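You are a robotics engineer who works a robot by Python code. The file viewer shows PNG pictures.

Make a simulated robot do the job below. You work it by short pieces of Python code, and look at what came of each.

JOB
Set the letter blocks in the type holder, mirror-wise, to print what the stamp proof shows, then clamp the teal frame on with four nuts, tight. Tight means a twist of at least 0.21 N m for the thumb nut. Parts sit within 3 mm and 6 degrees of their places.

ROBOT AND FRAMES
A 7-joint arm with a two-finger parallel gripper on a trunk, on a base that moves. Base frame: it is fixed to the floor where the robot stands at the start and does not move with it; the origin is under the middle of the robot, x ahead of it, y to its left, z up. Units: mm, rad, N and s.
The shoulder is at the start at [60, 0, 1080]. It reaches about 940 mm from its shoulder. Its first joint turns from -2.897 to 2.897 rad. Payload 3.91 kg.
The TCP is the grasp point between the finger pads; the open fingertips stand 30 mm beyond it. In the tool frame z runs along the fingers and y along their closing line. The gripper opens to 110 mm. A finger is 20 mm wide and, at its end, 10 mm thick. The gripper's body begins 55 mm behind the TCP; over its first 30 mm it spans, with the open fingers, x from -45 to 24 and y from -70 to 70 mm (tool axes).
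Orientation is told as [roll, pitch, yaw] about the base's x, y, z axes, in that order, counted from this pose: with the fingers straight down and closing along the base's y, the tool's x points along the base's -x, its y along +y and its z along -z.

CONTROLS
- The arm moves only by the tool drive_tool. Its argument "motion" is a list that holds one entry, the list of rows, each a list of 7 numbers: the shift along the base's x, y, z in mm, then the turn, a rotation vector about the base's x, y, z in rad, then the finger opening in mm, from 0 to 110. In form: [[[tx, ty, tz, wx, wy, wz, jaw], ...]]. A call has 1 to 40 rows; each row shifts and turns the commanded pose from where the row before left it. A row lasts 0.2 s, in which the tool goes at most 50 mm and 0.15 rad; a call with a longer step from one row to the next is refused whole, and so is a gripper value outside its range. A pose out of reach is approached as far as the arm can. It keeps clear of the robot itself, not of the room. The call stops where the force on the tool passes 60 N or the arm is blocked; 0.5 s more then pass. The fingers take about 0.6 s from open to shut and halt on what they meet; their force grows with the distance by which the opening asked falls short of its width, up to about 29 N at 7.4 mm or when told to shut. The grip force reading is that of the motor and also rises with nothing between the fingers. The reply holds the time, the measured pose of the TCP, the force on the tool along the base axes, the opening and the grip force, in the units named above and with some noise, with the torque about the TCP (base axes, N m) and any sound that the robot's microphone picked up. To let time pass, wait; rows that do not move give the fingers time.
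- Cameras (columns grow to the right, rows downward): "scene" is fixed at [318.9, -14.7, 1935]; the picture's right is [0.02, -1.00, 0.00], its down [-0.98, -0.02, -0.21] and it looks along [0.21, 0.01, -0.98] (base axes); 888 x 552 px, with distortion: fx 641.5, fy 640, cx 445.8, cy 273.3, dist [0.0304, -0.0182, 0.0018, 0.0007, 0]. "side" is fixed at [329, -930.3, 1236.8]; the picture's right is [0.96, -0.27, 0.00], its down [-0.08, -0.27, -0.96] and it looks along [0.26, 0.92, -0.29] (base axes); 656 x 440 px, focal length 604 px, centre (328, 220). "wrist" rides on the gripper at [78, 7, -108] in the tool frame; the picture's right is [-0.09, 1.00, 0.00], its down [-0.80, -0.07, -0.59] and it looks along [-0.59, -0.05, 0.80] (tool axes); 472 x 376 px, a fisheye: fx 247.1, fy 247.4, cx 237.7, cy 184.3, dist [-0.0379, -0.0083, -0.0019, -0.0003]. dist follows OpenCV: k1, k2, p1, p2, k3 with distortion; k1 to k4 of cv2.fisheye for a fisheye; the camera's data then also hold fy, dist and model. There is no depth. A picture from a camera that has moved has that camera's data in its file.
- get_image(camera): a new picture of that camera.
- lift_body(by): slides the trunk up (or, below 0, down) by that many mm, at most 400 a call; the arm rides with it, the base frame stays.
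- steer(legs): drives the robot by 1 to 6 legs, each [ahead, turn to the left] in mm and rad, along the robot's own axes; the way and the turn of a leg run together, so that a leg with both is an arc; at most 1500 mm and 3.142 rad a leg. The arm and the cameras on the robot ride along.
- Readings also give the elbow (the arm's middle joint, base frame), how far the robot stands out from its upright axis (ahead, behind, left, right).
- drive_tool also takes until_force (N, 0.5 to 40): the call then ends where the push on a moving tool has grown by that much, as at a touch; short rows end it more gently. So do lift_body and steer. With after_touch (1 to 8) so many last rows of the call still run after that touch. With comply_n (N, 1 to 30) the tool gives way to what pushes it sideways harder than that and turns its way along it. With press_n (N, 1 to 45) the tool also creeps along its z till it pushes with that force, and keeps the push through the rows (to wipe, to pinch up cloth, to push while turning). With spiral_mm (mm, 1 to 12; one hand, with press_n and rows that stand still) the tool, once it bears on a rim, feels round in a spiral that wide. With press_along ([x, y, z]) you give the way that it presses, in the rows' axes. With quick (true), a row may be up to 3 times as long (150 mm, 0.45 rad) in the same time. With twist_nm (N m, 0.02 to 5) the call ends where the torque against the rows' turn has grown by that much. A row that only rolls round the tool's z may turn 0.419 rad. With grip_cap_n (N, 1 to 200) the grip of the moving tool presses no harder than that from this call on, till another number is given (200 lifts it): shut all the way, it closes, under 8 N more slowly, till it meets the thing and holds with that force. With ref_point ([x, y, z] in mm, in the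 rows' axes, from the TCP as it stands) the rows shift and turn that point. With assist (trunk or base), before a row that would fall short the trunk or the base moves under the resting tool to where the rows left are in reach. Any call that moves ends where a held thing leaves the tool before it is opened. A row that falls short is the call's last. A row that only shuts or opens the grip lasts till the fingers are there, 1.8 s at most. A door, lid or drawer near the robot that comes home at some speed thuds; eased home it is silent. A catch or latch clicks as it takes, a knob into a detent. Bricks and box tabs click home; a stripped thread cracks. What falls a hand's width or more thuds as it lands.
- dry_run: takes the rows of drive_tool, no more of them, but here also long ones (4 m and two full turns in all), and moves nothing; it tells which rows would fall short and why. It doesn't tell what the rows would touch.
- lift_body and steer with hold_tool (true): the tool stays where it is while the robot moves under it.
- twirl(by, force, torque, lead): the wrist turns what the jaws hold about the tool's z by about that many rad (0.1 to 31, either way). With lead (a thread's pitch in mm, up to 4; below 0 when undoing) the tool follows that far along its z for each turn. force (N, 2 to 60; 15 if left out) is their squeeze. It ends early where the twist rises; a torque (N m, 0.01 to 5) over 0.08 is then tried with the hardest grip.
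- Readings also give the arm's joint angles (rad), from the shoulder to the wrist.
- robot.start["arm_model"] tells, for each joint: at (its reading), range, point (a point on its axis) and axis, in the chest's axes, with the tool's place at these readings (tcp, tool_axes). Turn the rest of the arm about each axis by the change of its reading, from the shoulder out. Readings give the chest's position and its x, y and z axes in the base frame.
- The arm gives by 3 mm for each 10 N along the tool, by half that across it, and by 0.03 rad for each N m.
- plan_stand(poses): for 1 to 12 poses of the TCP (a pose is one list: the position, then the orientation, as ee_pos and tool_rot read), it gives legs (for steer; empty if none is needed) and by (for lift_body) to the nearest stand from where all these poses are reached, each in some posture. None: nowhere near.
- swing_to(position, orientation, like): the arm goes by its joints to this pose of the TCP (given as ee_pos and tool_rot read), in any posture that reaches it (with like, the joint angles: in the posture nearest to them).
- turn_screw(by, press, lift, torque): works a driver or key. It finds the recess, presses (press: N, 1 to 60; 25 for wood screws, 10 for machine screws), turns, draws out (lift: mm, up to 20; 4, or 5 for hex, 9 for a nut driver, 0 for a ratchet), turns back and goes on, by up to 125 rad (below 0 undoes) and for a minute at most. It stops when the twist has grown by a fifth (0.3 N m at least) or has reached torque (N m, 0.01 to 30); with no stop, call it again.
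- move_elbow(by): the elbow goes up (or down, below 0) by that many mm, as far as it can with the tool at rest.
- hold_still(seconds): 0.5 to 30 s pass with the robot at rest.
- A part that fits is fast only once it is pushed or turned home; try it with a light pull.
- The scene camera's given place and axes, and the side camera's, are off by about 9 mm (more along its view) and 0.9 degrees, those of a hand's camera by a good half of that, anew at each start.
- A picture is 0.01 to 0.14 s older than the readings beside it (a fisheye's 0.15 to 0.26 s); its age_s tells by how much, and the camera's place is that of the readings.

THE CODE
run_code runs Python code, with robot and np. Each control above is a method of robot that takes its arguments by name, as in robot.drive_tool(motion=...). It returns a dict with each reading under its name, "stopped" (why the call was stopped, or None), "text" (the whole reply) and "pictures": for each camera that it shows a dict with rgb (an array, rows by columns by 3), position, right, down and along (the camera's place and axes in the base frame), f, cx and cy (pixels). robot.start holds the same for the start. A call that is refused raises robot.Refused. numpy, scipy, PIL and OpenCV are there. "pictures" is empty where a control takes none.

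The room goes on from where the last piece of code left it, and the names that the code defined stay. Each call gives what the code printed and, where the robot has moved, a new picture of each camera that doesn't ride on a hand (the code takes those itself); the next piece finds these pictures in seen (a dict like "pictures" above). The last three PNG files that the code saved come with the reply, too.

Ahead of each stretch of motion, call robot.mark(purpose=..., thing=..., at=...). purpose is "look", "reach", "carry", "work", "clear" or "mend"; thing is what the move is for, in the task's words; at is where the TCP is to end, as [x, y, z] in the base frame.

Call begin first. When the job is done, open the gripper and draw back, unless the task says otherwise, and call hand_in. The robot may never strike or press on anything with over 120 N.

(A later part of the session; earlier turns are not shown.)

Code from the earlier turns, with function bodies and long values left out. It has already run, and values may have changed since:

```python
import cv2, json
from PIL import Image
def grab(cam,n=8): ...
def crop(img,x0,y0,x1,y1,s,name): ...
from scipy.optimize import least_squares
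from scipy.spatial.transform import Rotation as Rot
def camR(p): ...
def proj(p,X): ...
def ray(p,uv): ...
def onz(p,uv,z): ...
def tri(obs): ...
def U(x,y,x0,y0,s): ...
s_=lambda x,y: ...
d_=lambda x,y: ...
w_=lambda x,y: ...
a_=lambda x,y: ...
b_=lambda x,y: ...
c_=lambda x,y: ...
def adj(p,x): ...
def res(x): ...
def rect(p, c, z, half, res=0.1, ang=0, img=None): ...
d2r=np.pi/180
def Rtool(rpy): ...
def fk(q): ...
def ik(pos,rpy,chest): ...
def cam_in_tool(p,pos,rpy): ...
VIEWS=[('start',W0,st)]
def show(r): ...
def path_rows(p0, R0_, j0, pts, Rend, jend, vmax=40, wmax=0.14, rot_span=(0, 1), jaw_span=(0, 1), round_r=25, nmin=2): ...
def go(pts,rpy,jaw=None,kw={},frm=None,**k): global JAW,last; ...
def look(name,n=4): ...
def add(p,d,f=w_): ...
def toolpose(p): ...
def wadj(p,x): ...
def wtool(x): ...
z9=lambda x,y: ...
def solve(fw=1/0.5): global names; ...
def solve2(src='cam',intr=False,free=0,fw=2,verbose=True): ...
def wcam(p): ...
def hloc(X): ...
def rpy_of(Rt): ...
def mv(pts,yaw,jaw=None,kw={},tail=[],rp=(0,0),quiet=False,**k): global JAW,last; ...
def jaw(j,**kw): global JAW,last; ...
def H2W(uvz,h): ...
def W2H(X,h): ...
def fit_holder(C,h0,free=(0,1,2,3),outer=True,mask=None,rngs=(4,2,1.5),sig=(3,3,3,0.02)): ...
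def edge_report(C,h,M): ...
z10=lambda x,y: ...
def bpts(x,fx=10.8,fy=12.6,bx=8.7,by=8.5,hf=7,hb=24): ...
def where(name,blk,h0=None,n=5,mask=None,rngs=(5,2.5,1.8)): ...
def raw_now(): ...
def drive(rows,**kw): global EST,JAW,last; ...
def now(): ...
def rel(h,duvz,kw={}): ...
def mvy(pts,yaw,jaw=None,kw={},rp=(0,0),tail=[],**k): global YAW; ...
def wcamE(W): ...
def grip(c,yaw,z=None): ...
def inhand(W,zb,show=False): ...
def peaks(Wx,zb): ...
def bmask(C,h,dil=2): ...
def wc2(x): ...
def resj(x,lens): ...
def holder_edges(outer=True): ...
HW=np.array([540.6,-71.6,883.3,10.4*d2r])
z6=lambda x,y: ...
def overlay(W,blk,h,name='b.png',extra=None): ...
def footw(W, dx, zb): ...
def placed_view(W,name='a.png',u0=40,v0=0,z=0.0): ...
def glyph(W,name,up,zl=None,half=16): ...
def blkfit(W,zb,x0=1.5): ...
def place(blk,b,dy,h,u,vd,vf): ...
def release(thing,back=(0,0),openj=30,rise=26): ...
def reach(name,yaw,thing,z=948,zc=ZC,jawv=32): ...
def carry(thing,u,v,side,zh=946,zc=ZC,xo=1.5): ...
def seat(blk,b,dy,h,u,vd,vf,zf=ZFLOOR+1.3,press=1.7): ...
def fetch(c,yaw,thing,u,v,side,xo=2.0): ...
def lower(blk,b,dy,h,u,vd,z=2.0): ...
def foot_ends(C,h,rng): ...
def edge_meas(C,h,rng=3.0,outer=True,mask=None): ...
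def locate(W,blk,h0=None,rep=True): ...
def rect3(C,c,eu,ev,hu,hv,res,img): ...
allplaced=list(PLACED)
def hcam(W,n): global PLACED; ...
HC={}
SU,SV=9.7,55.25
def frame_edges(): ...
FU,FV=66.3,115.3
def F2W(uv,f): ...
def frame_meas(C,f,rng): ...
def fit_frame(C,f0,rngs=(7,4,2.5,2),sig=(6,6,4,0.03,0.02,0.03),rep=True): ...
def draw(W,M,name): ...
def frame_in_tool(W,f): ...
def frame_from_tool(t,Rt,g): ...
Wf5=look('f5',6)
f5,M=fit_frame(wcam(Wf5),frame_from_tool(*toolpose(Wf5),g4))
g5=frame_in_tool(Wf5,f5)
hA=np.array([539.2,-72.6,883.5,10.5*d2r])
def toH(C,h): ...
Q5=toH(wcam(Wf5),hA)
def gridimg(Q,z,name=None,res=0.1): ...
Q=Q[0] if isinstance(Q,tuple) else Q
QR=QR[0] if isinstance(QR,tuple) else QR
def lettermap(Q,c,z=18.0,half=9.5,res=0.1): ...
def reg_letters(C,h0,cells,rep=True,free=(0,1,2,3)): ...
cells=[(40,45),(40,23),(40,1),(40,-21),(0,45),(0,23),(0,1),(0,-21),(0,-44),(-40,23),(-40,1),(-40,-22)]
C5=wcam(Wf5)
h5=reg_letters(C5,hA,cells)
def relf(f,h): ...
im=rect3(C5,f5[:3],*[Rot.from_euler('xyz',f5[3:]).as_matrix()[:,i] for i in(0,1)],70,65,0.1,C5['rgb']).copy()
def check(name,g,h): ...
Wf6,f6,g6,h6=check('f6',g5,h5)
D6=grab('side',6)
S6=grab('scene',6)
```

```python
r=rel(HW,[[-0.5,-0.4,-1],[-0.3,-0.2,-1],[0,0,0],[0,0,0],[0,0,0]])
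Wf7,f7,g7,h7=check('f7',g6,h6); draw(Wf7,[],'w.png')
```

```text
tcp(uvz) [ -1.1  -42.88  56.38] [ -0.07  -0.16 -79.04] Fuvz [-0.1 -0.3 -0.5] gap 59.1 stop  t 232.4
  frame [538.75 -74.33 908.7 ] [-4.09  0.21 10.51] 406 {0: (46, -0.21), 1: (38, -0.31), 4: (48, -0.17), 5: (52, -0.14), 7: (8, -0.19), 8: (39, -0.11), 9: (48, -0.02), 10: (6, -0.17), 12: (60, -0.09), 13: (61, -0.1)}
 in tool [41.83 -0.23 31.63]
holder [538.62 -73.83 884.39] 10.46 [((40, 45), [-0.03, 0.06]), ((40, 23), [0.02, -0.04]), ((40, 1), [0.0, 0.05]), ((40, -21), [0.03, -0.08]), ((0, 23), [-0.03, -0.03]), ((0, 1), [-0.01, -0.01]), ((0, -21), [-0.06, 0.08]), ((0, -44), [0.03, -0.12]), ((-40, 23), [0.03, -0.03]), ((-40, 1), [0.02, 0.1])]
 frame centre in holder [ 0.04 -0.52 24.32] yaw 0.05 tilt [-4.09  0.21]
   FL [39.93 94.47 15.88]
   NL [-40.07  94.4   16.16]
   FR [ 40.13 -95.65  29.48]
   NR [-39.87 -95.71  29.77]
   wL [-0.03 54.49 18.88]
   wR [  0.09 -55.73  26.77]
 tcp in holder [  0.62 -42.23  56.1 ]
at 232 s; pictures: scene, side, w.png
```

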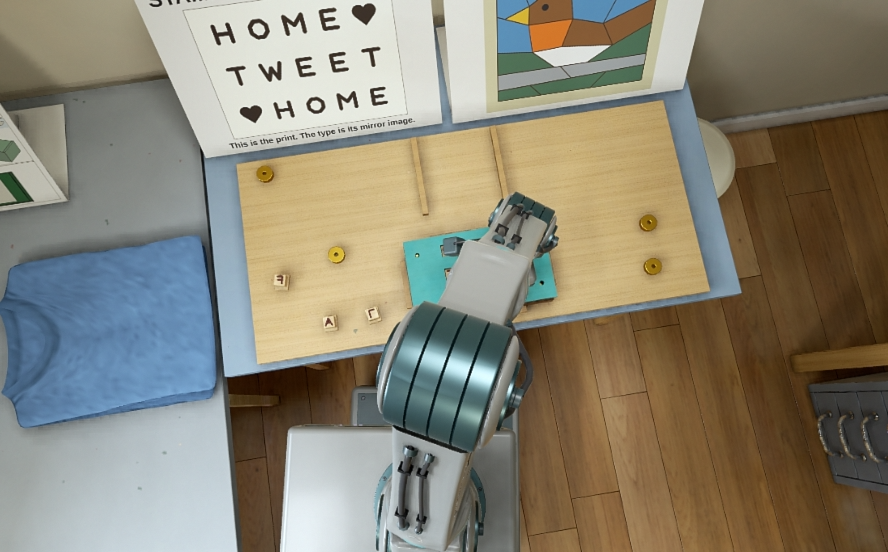

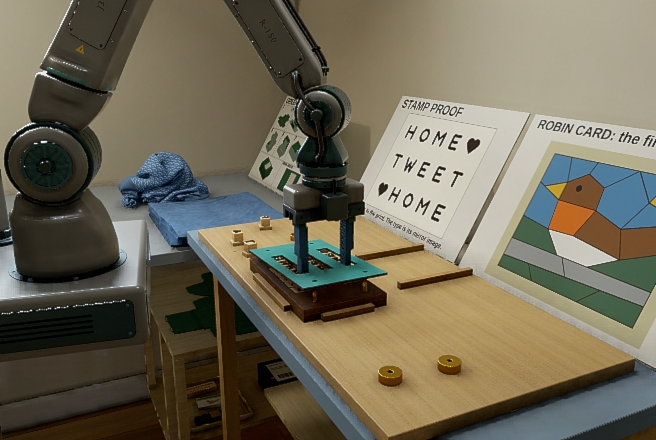

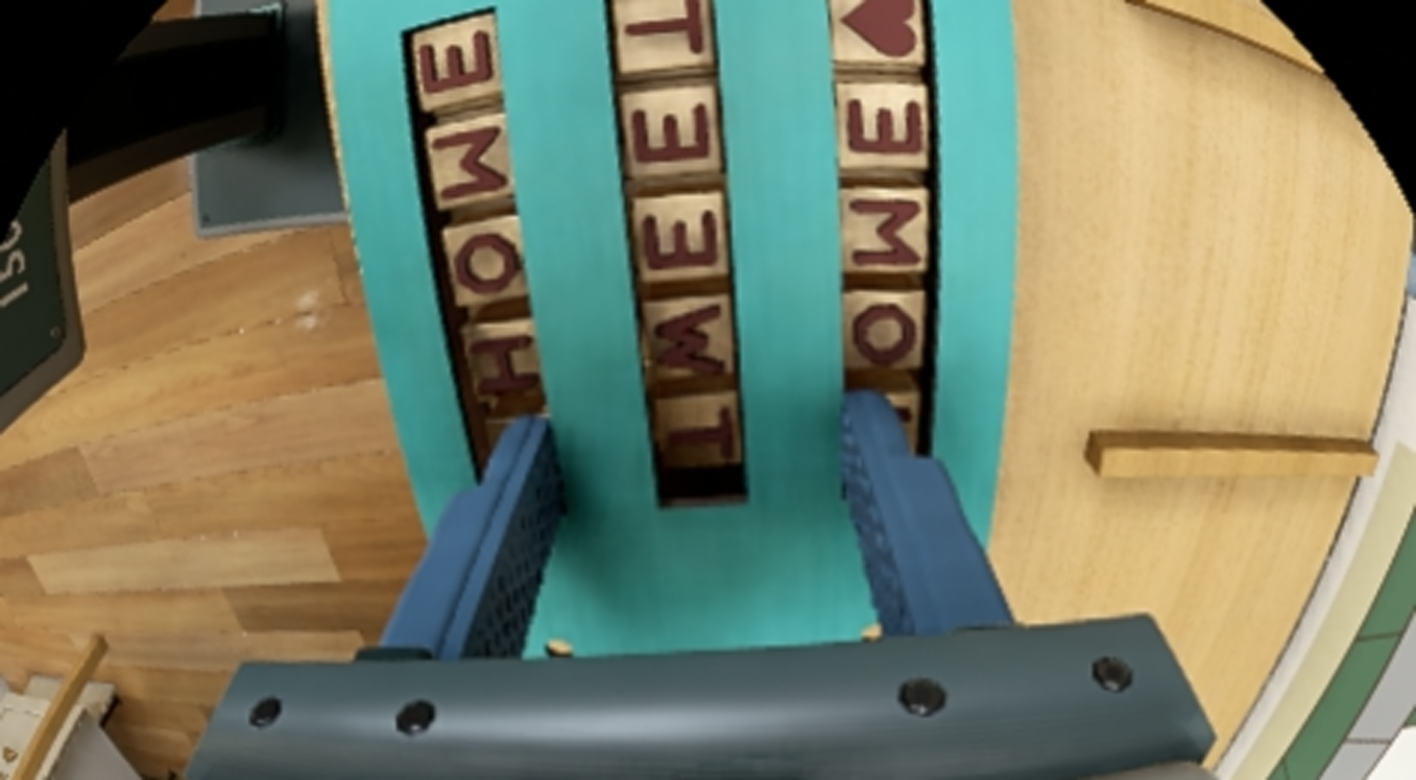

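```python
r=rel(HW,[[0,0.25,-1],[0,0,-1],[0,0,-1],[0,0,0],[0,0,0],[0,0,0],[0,0,0]],dict(until_force=3))
print(r['ft_torque'],r.get('mean force'))
Wf8,f8,g8,h8=check('f8',g7,h7); draw(Wf8,[],'w.png')
D6=grab('side',6); crop(D6['rgb'],220,170,420,340,6,'d.png')
S6=grab('scene',6); crop(S6['rgb'],380,180,600,350,5,'s.png')
```

```text
tcp(uvz) [ -1.1  -42.68  52.73] [  0.01  -0.12 -79.05] Fuvz [0.2 0.5 1.9] gap 59.1 stop stopped in row 5: the force on the tool  t 233.9
[-0.01, -0.03, 0.03] [0.13, 0.53, 1.88]
  frame [538.93 -73.31 904.51] [-4.14  0.1  10.46] 410 {0: (47, -0.28), 1: (38, -0.18), 4: (48, -0.29), 5: (52, -0.17), 7: (8, -0.23), 8: (42, -0.02), 9: (48, -0.13), 10: (6, -0.23), 12: (60, -0.14), 13: (61, -0.15)}
 in tool [41.91 -0.21 31.66]
holder [539.42 -73.12 882.69] 10.48 [((40, 45), [0.01, 0.07]), ((40, 23), [0.01, -0.05]), ((40, 1), [-0.04, 0.05]), ((40, -21), [-0.01, -0.05]), ((0, 23), [-0.0, -0.01]), ((0, 1), [-0.02, -0.0]), ((0, -21), [0.0, 0.11]), ((0, -44), [-0.01, -0.02]), ((-40, 23), [0.02, -0.01]), ((-40, 1), [0.03, 0.06]), ((-40, -22), [0.0, -0.18])]
 frame centre in holder [-0.51 -0.09 21.82] yaw -0.02 tilt [-4.14  0.1 ]
   FL [39.51 94.83 13.39]
   NL [-40.49  94.86  13.52]
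   FR [ 39.47 -95.27  27.14]
   NR [-40.53 -95.24  27.27]
   wL [-0.5  54.9  16.34]
   wR [ -0.53 -55.31  24.31]
 tcp in holder [  0.01 -41.94  53.57]
at 234 s; pictures: scene, side, w.png, d.png, s.png
```

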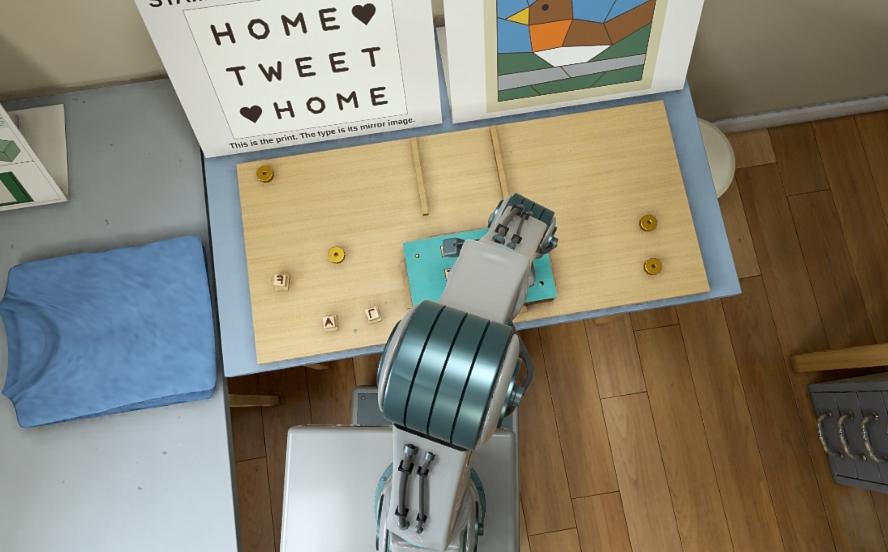

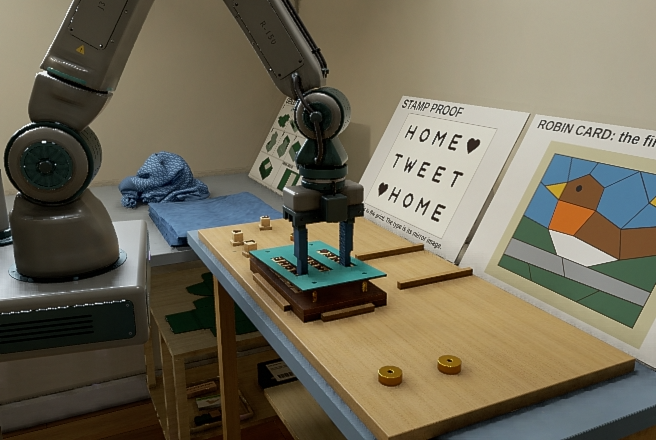

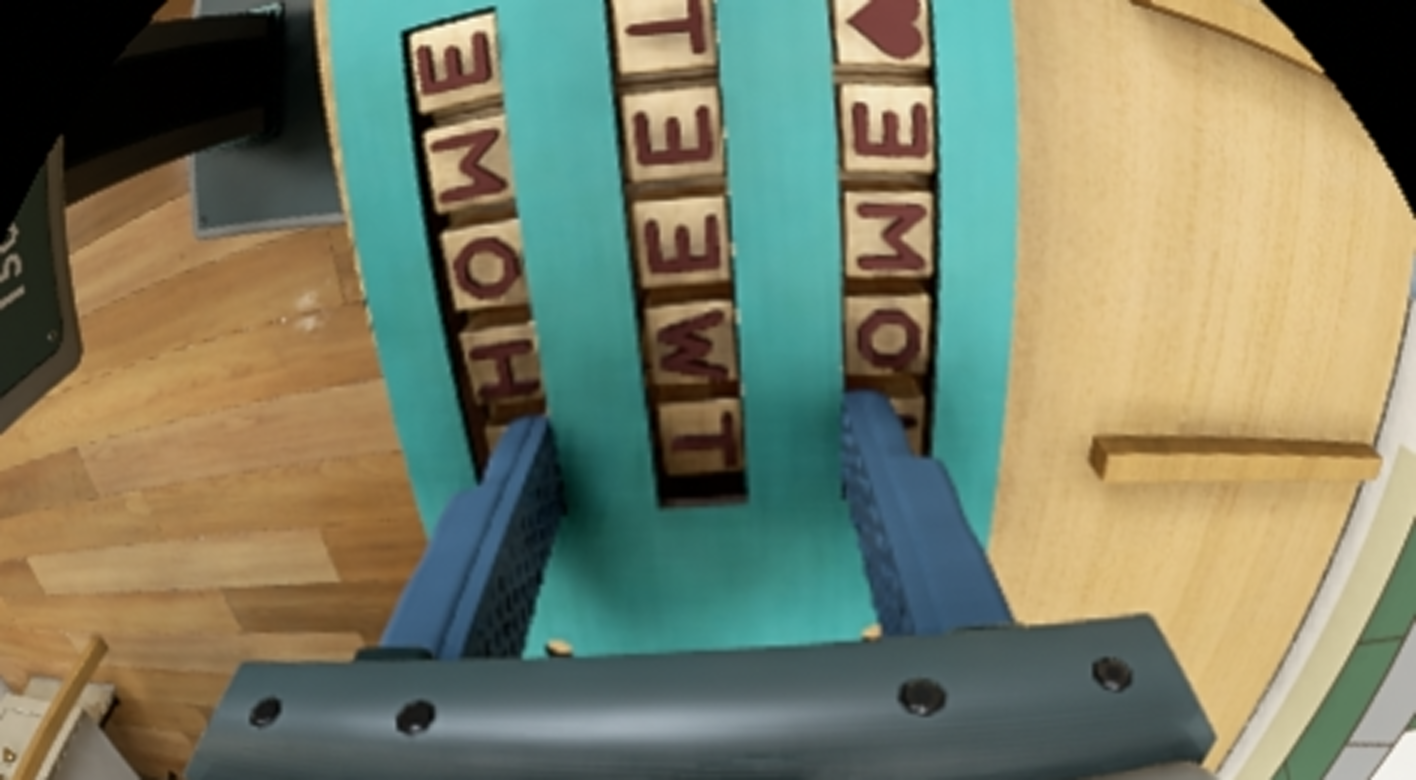

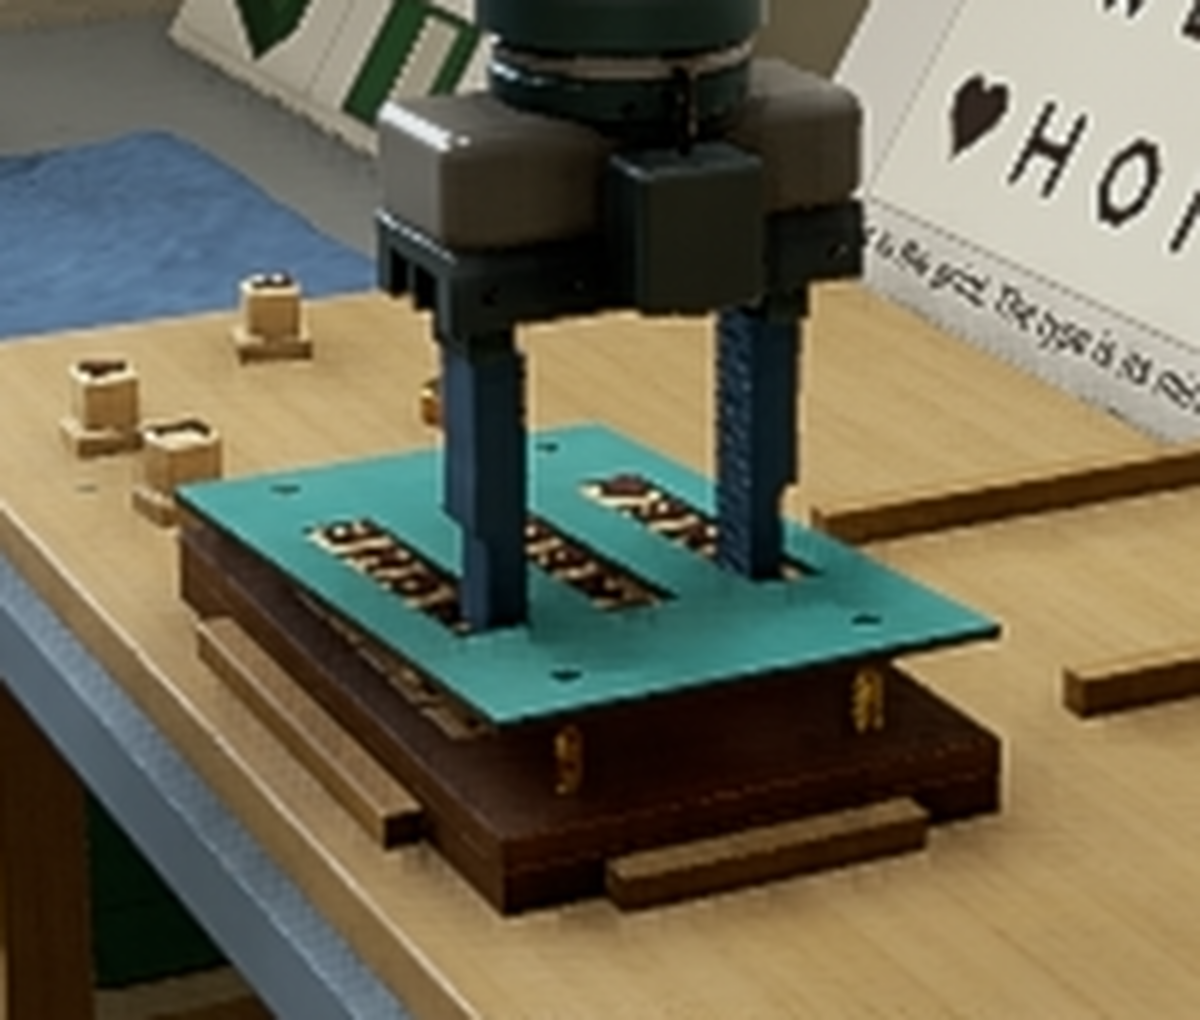

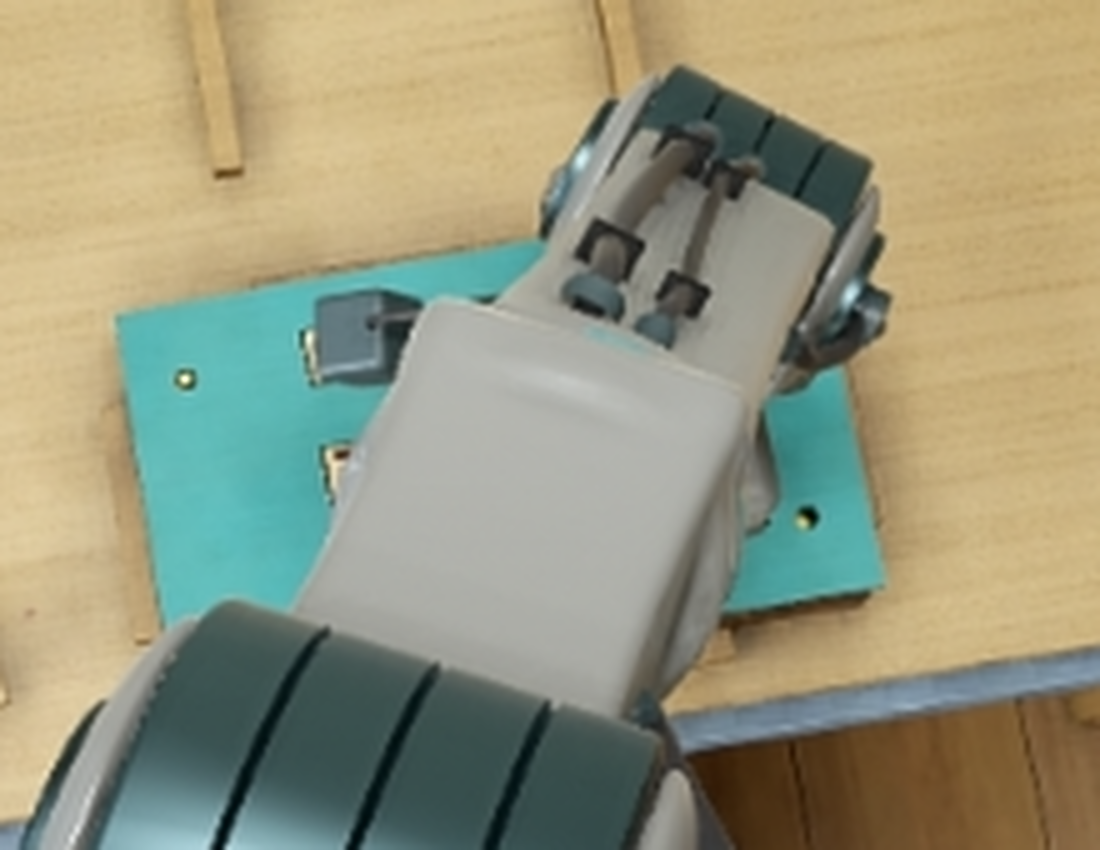

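```python
r=rel(HW,[[0.0,0,0.5],[0.35,-0.1,0],[0,0,0],[0,0,0],[0,0,0]])
print(r['ft_torque'],r.get('mean force'))
Wf9,f9,g9,h9=check('f9',g8,h8); draw(Wf9,[],'w.png')
```

```text
tcp(uvz) [ -0.78 -42.76  53.19] [ -0.08  -0.12 -79.05] Fuvz [-0.  -0.1 -0.6] gap 59.1 stop  t 235.0
[-0.04, 0.0, 0.03] [-0.02, -0.09, -0.56]
  frame [539.06 -73.28 904.82] [-4.13  0.16 10.46] 408 {0: (46, -0.23), 1: (38, -0.22), 4: (49, -0.27), 5: (52, -0.15), 7: (8, -0.18), 8: (42, -0.05), 9: (48, -0.12), 10: (6, -0.16), 12: (60, -0.11), 13: (59, -0.15)}
 in tool [41.88 -0.22 31.66]
holder [539.47 -73.12 882.32] 10.5 [((40, 45), [0.0, 0.07]), ((40, 23), [0.03, -0.06]), ((40, 1), [-0.06, 0.02]), ((40, -21), [-0.03, -0.13]), ((0, 23), [0.01, -0.0]), ((0, 1), [0.0, 0.01]), ((0, -21), [0.01, 0.12]), ((0, -44), [0.03, 0.01]), ((-40, 23), [-0.04, -0.02]), ((-40, 1), [0.03, 0.09]), ((-40, -22), [0.02, -0.11])]
 frame centre in holder [-0.43 -0.08 22.51] yaw -0.04 tilt [-4.13  0.16]
   FL [39.61 94.84 14.04]
   NL [-40.39  94.89  14.26]
   FR [ 39.52 -95.27  27.76]
   NR [-40.48 -95.22  27.98]
   wL [-0.41 54.92 17.03]
   wR [ -0.46 -55.3   24.99]
 tcp in holder [  0.12 -41.89  54.25]
at 235 s; pictures: scene, side, w.png
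```

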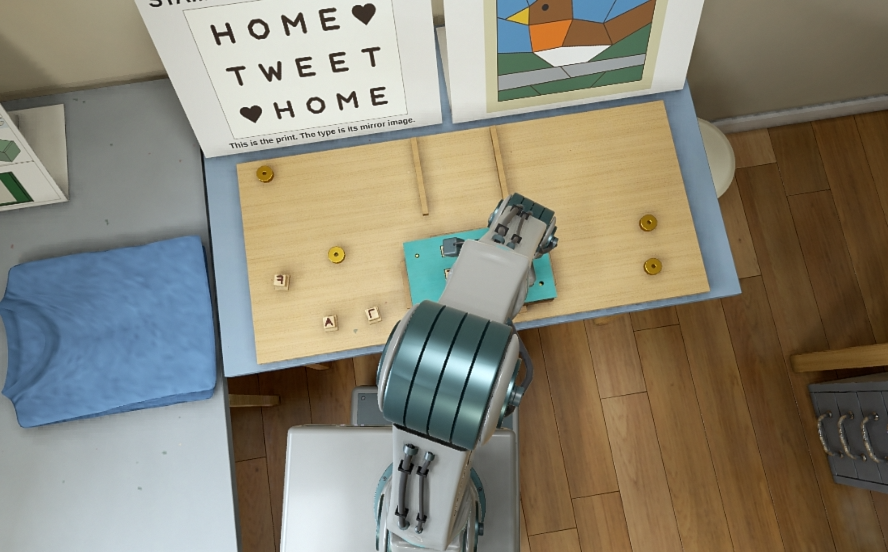

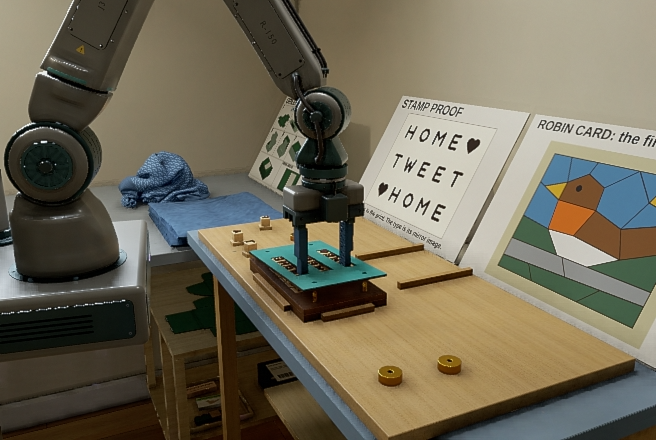

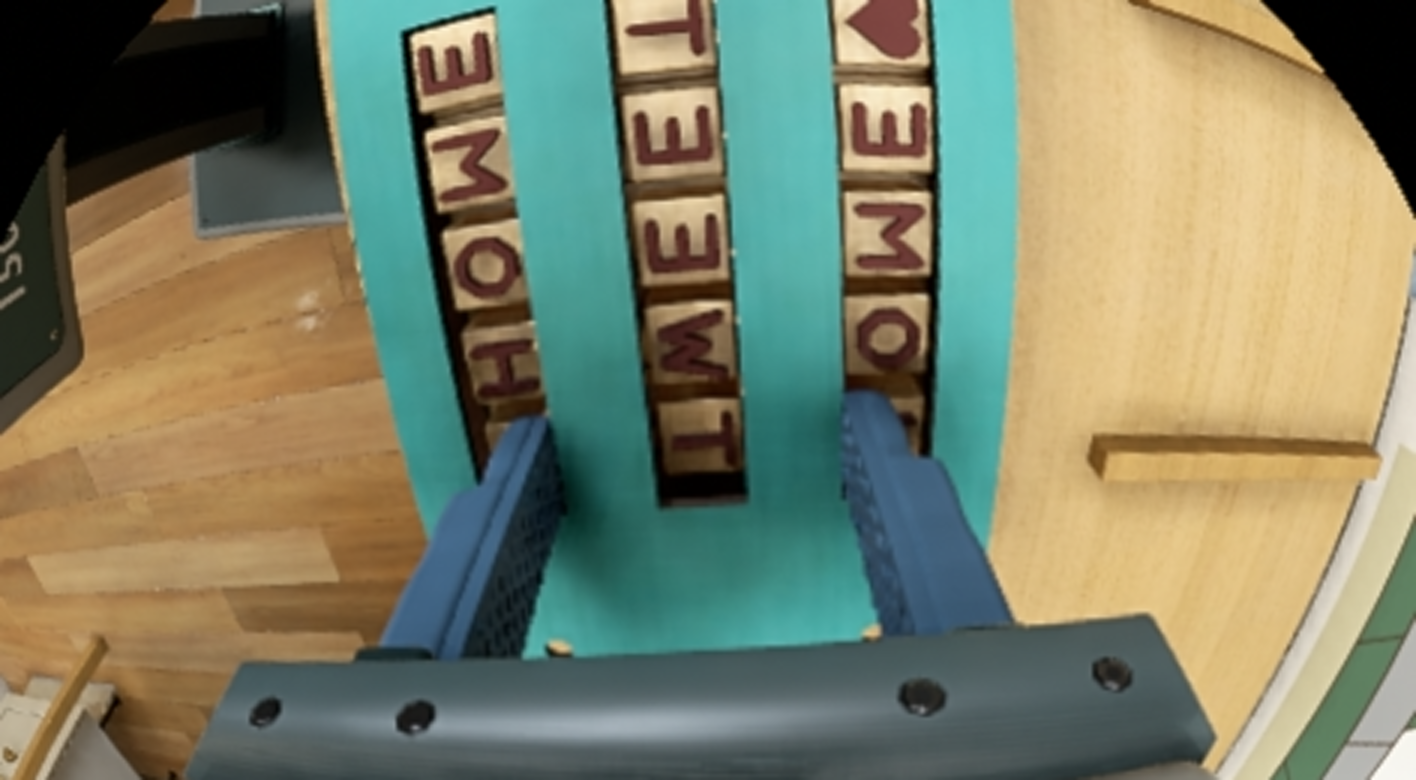

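```python
r=rel(HW,[[0.42,-0.08,0],[0,0,0],[0,0,0],[0,0,0]])
print(r['ft_torque'],r.get('mean force'))
Wf10,f10,g10,h10=check('f10',g9,h9)
```

```text
tcp(uvz) [ -0.49 -42.82  53.17] [ -0.08  -0.12 -79.05] Fuvz [ 0.1 -0.1 -0.7] gap 59.1 stop  t 235.9
[-0.02, 0.0, -0.02] [0.1, -0.1, -0.73]
  frame [538.96 -73.36 904.79] [-4.16  0.15 10.46] 409 {0: (46, -0.25), 1: (38, -0.23), 4: (48, -0.27), 5: (52, -0.16), 7: (8, -0.2), 8: (42, -0.08), 9: (48, -0.16), 10: (6, -0.2), 12: (60, -0.12), 13: (61, -0.16)}
 in tool [41.9  -0.22 31.69]
holder [539.32 -73.23 882.58] 10.48 [((40, 45), [0.01, 0.09]), ((40, 23), [0.04, -0.06]), ((40, 1), [-0.08, 0.02]), ((40, -21), [0.0, -0.1]), ((0, 23), [-0.0, -0.01]), ((0, 1), [-0.01, 0.02]), ((0, -21), [-0.02, 0.12]), ((0, -44), [0.02, 0.0]), ((-40, 23), [-0.0, -0.02]), ((-40, 1), [0.04, 0.06]), ((-40, -22), [-0.02, -0.16])]
 frame centre in holder [-0.38 -0.06 22.22] yaw -0.02 tilt [-4.16  0.15]
   FL [39.64 94.87 13.7 ]
   NL [-40.36  94.9   13.91]
   FR [ 39.6  -95.23  27.53]
   NR [-40.4  -95.2   27.74]
   wL [-0.37 54.94 16.71]
   wR [ -0.39 -55.27  24.73]
 tcp in holder [  0.18 -41.89  53.99]
at 236 s; pictures: scene, side
```

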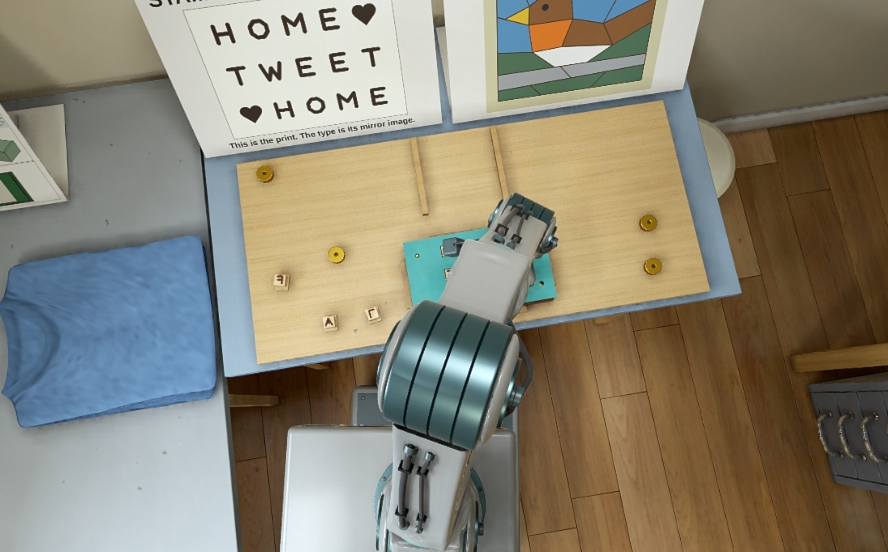

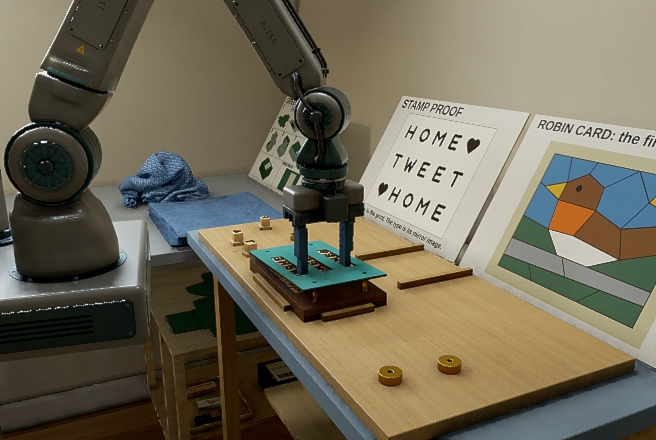

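```python
r=rel(HW,[[0.55,-0.05,0],[0,0,0],[0,0,0],[0,0,0]])
print(r['ft_torque'],r.get('mean force'))
Wf11,f11,g11,h11=check('f11',g10,h10)
```

```text
tcp(uvz) [  0.08 -42.76  53.64] [ -0.11  -0.14 -79.03] Fuvz [ 0.4  0.1 -0.8] gap 59.1 stop  t 236.8
[0.0, 0.0, 0.02] [0.39, 0.14, -0.76]
  frame [540.72 -72.89 907.44] [-4.2   0.11 10.53] 406 {0: (46, -0.25), 1: (36, -0.15), 4: (48, -0.09), 5: (52, -0.24), 7: (8, -0.23), 8: (41, -0.25), 9: (48, -0.09), 10: (6, -0.19), 12: (60, -0.12), 13: (61, -0.09)}
 in tool [41.91 -0.27 31.68]
holder [540.07 -72.81 884.52] 10.53 [((40, 45), [-0.01, 0.06]), ((40, 23), [0.04, -0.04]), ((40, 1), [-0.04, 0.05]), ((40, -21), [0.03, -0.1]), ((0, 23), [-0.04, 0.01]), ((0, 1), [0.0, -0.02]), ((0, -21), [-0.08, 0.03]), ((-40, 23), [0.03, 0.01]), ((-40, 1), [0.0, 0.05]), ((-40, -22), [0.07, -0.08])]
 frame centre in holder [ 0.63 -0.2  22.92] yaw 0.01 tilt [-4.2   0.11]
   FL [40.6  94.74 14.37]
   NL [-39.4   94.73  14.53]
   FR [ 40.65 -95.35  28.32]
   NR [-39.35 -95.36  28.48]
   wL [ 0.61 54.79 17.38]
   wR [  0.64 -55.41  25.47]
 tcp in holder [  1.25 -42.01  54.72]
at 237 s; pictures: scene, side
```

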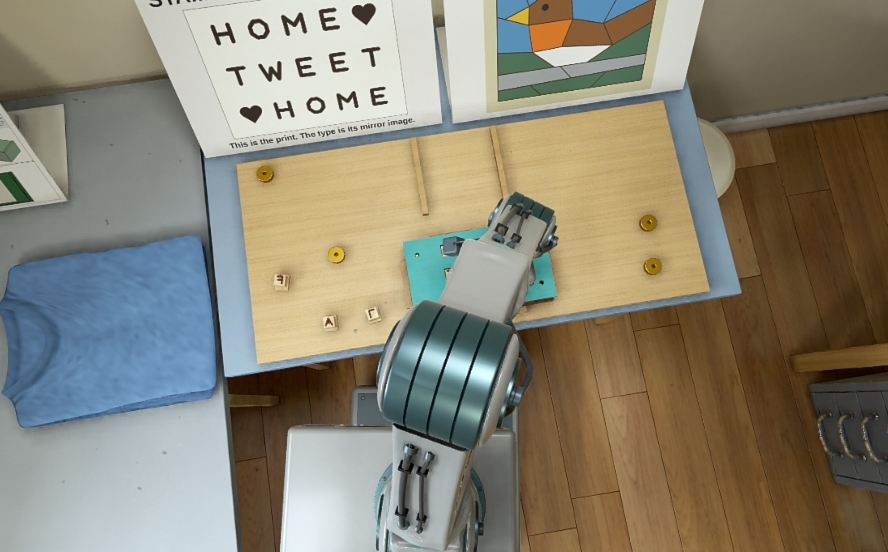

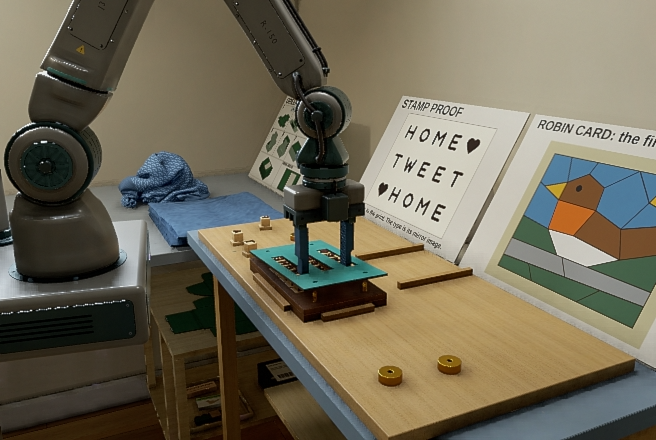

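```python
r=rel(HW,[[-0.35,0,-0.7],[0,0,0],[0,0,0],[0,0,0]])
print(r['ft_torque'],r.get('mean force'))
Wf12,f12,g12,h12=check('f12',g11,h11)
```

```text
tcp(uvz) [ -0.19 -42.7   53.46] [ -0.11  -0.14 -79.03] Fuvz [-0.2  0.  -1. ] gap 59.1 stop  t 237.7
[-0.04, -0.01, 0.03] [-0.21, 0.01, -1.04]
  frame [540.73 -72.99 907.43] [-4.2   0.1  10.55] 406 {0: (46, -0.25), 1: (36, -0.16), 4: (48, -0.1), 5: (52, -0.24), 7: (8, -0.21), 8: (41, -0.23), 9: (48, -0.1), 10: (6, -0.2), 12: (60, -0.12), 13: (61, -0.1)}
 in tool [41.91 -0.27 31.69]
holder [540.08 -72.88 884.53] 10.53 [((40, 45), [-0.0, 0.05]), ((40, 23), [0.04, -0.05]), ((40, 1), [-0.04, 0.05]), ((40, -21), [0.03, -0.1]), ((0, 23), [-0.03, 0.01]), ((0, 1), [0.0, -0.01]), ((0, -21), [-0.1, 0.04]), ((-40, 23), [0.02, 0.01]), ((-40, 1), [0.01, 0.04]), ((-40, -22), [0.09, -0.08])]
 frame centre in holder [ 0.62 -0.22 22.89] yaw 0.02 tilt [-4.2  0.1]
   FL [40.57 94.73 14.34]
   NL [-39.43  94.7   14.49]
   FR [ 40.66 -95.36  28.31]
   NR [-39.34 -95.39  28.45]
   wL [ 0.59 54.77 17.35]
   wR [  0.64 -55.43  25.45]
 tcp in holder [  1.25 -42.04  54.7 ]
at 238 s; pictures: scene, side
```

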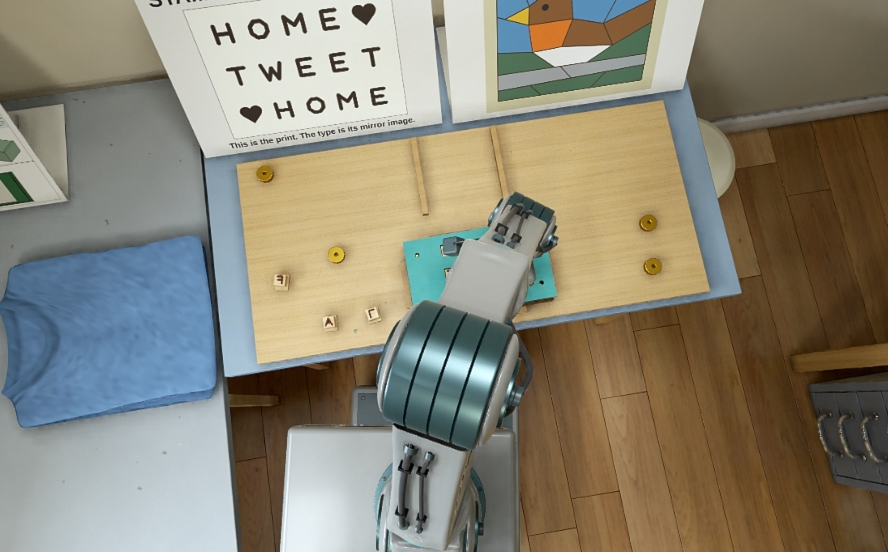

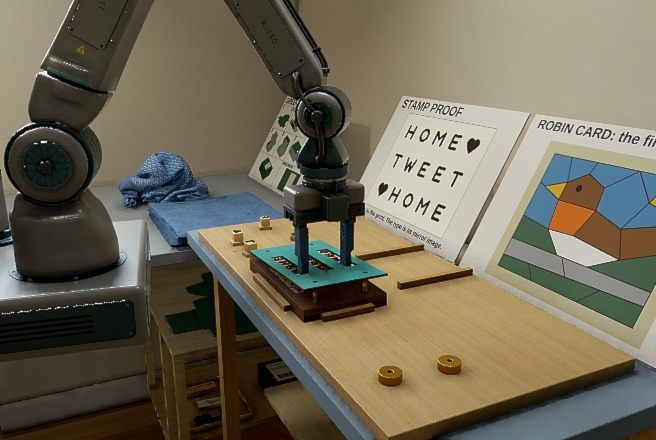

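```python
r=rel(HW,[[-0.4,0,-0.05],[0,0,0],[0,0,0],[0,0,0]])
print(r['ft_torque'],r.get('mean force'))
Wf13,f13,g13,h13=check('f13',g12,h12)
```

```text
tcp(uvz) [ -0.77 -42.67  53.71] [ -0.12  -0.12 -79.06] Fuvz [ 0.   0.4 -0.5] gap 59.1 stop  t 238.6
[-0.03, -0.05, -0.01] [-0.02, 0.38, -0.52]
  frame [538.15 -73.74 907.5 ] [-4.2   0.21 10.45] 410 {0: (46, -0.24), 1: (38, -0.25), 4: (49, -0.26), 5: (52, -0.17), 7: (8, -0.3), 8: (42, -0.12), 9: (48, -0.16), 10: (6, -0.22), 12: (60, -0.12), 13: (61, -0.15)}
 in tool [41.9  -0.24 31.7 ]
Traceback (most recent call last):
  File "code83", line 4, in check
    h2=reg_letters(C,h,cells); relf(f,h2); print(' tcp in holder',W2H(toolpose(W)[0],h2)[0].round(2)); return W,f,g2,h2
  File "code82", line 29, in reg_letters
    s=least_squares(f,h[fr],loss='soft_l1',x_scale=np.array([1,1,1,.01])[fr]); h[fr]=s.x
  File "code82", line 28, in f
    hh=h.copy(); hh[fr]=x; return np.r_[(proj(C,H2W(P,hh))-q).ravel()/0.15,(hh[2]-h0[2])/1.0]
                                                ~~~^^^^^^
  File "code17", line 10, in H2W
    a=np.atleast_2d(np.array(uvz,float)); c,s=np.cos(h[3]),np.sin(h[3]); z=a[:,2] if a.shape[1]>2 else 0*a[:,0]
                                                                                                         ~^^^^^
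IndexError: index 0 is out of bounds for axis 1 with size 0
at 239 s; pictures: scene, side
```

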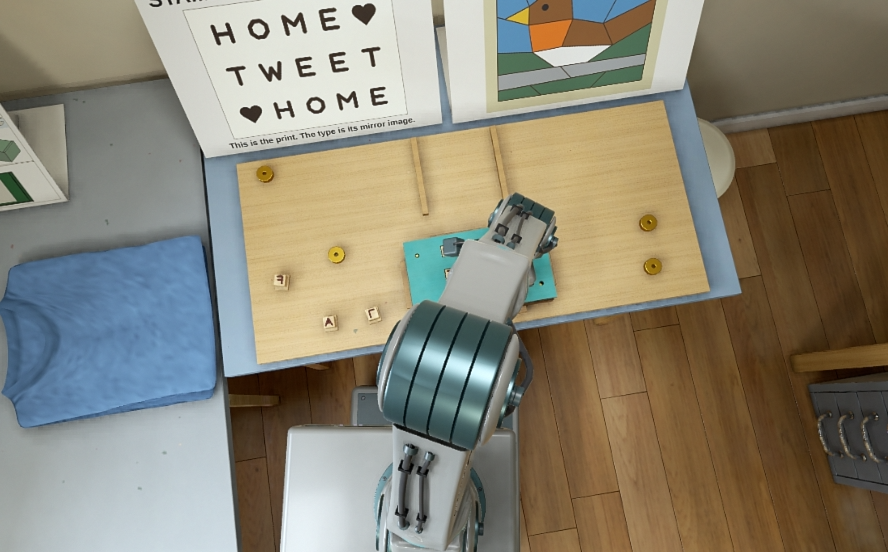

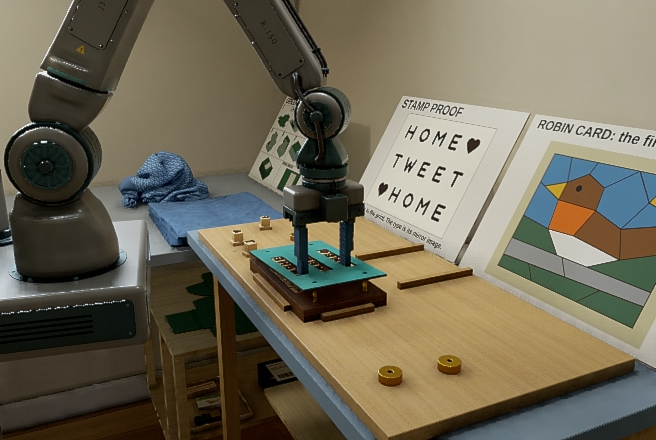

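```python
def check_on(W,g,guess):
    C=wcam(W); f,M=fit_frame(C,frame_from_tool(*toolpose(W),g),rep=False)
    h0=np.r_[f[:3]-np.array(guess),f[5]]
    h2=reg_letters(C,h0,cells); relf(f,h2); print(' tcp in holder',W2H(toolpose(W)[0],h2)[0].round(2)); return f,h2
Wf13=VIEWS[-1][1]; f13,h13=check_on(Wf13,g12,[0,-0.2,22.3]); draw(Wf13,[],'w.png')
```

```text
holder [538.32 -73.57 885.19] 10.48 [((40, 45), [0.02, 0.06]), ((40, 23), [0.02, -0.07]), ((40, 1), [-0.05, 0.03]), ((40, -21), [-0.02, -0.1]), ((0, 23), [-0.0, -0.01]), ((0, 1), [-0.0, 0.0]), ((0, -21), [-0.01, 0.13]), ((0, -44), [0.03, -0.0]), ((-40, 23), [-0.02, 0.0]), ((-40, 1), [0.0, 0.08]), ((-40, -22), [0.07, -0.14])]
 frame centre in holder [-0.19 -0.14 22.3 ] yaw -0.04 tilt [-4.2   0.21]
   FL [39.84 94.77 13.69]
   NL [-40.16  94.82  13.97]
   FR [ 39.77 -95.32  27.64]
   NR [-40.23 -95.27  27.93]
   wL [-0.18 54.85 16.76]
   wR [ -0.22 -55.35  24.85]
 tcp in holder [  0.4  -41.95  54.1 ]
at 239 s; pictures: w.png
```

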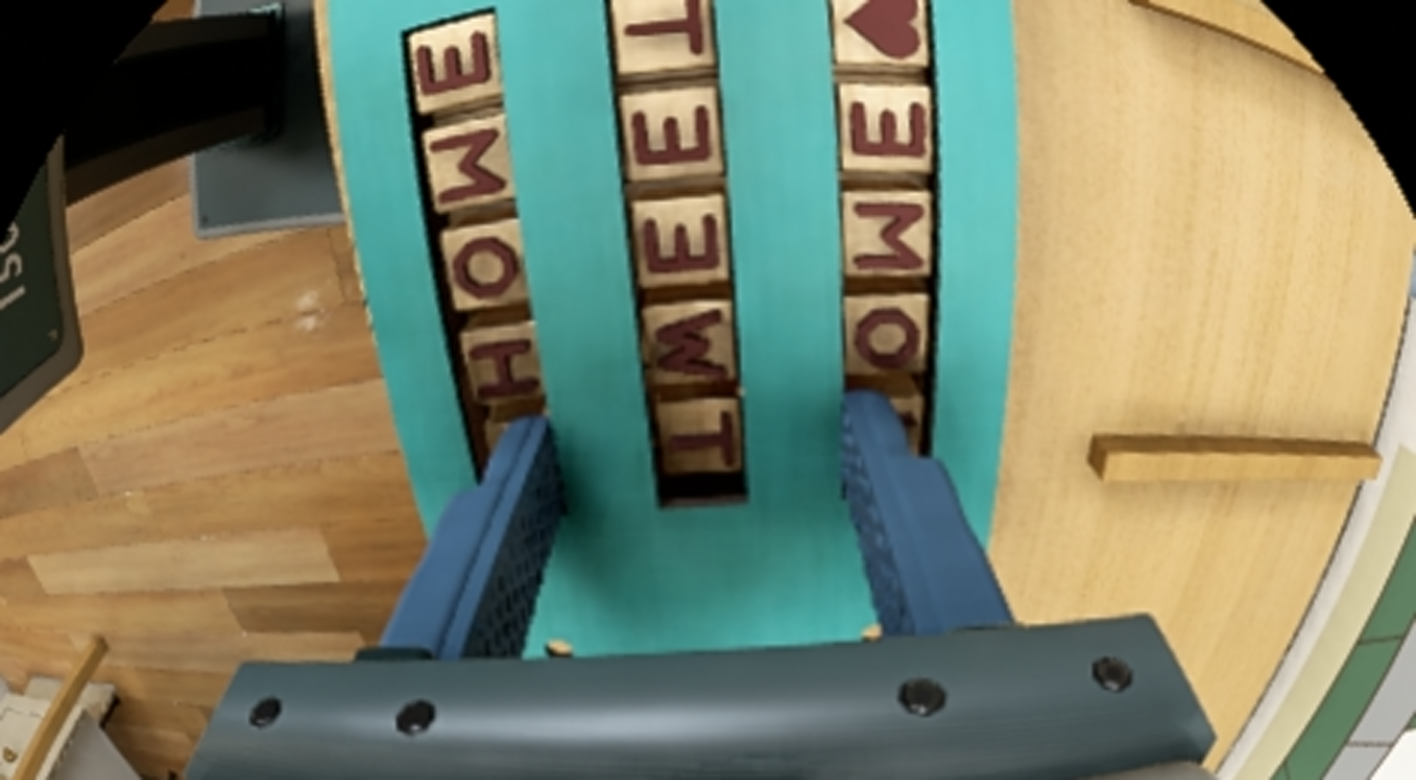

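```python
p,a=now(); robot.mark(purpose='clear',thing='teal frame',at=[p[0],p[1],p[2]+40])
r=rel(HW,[[0,0,0,0,66],[0,0,0],[0,0,0],[0,0,0]]); print(r['text'])
Wf14=look('f14',6); draw(Wf14,[],'w.png')
D6=grab('side',6); crop(D6['rgb'],220,170,420,340,6,'d.png')
S6=grab('scene',6); crop(S6['rgb'],380,180,600,350,5,'s.png')
```

```text
tcp(uvz) [ -0.9  -42.65  53.93] [ -0.12  -0.12 -79.07] Fuvz [0. 0. 0.] gap 66.2 stop  t 239.8
clock: 239.8
ee_pos: [547.4, -112.7, 937.0]
tool_rot: [-0.002, -0.002, -1.379]
contact_force: [0.2, 0.2, -0.8]
mean force: [0.02, 0.01, 0.02]
ft_torque: [0.02, 0.01, -0.01]
finger_gap: 66.2
grip_force: 0.0
joint angles: [0.054, 0.377, -0.278, 2.227, 0.187, 0.56, 0.909]
elbow: [349.8, -18.7, 1419.8]
joints allow a turn about the tool's z of: [2.967, -5.061]
trunk travel left (down, up): [-525.0, 85.0]
robot x, y, heading: [115.6, 0.6, -0.002]
stands out: [489.0, 250.0, 258.0, 258.0]
chest position: [118.7, 0.1, 1078.2]
chest axes: [[1.0, 0.0, 0.0], [0.0, 1.0, 0.0], [0.0, 0.0, 1.0]]
at 240 s; pictures: scene, side, w.png, d.png, s.png
```

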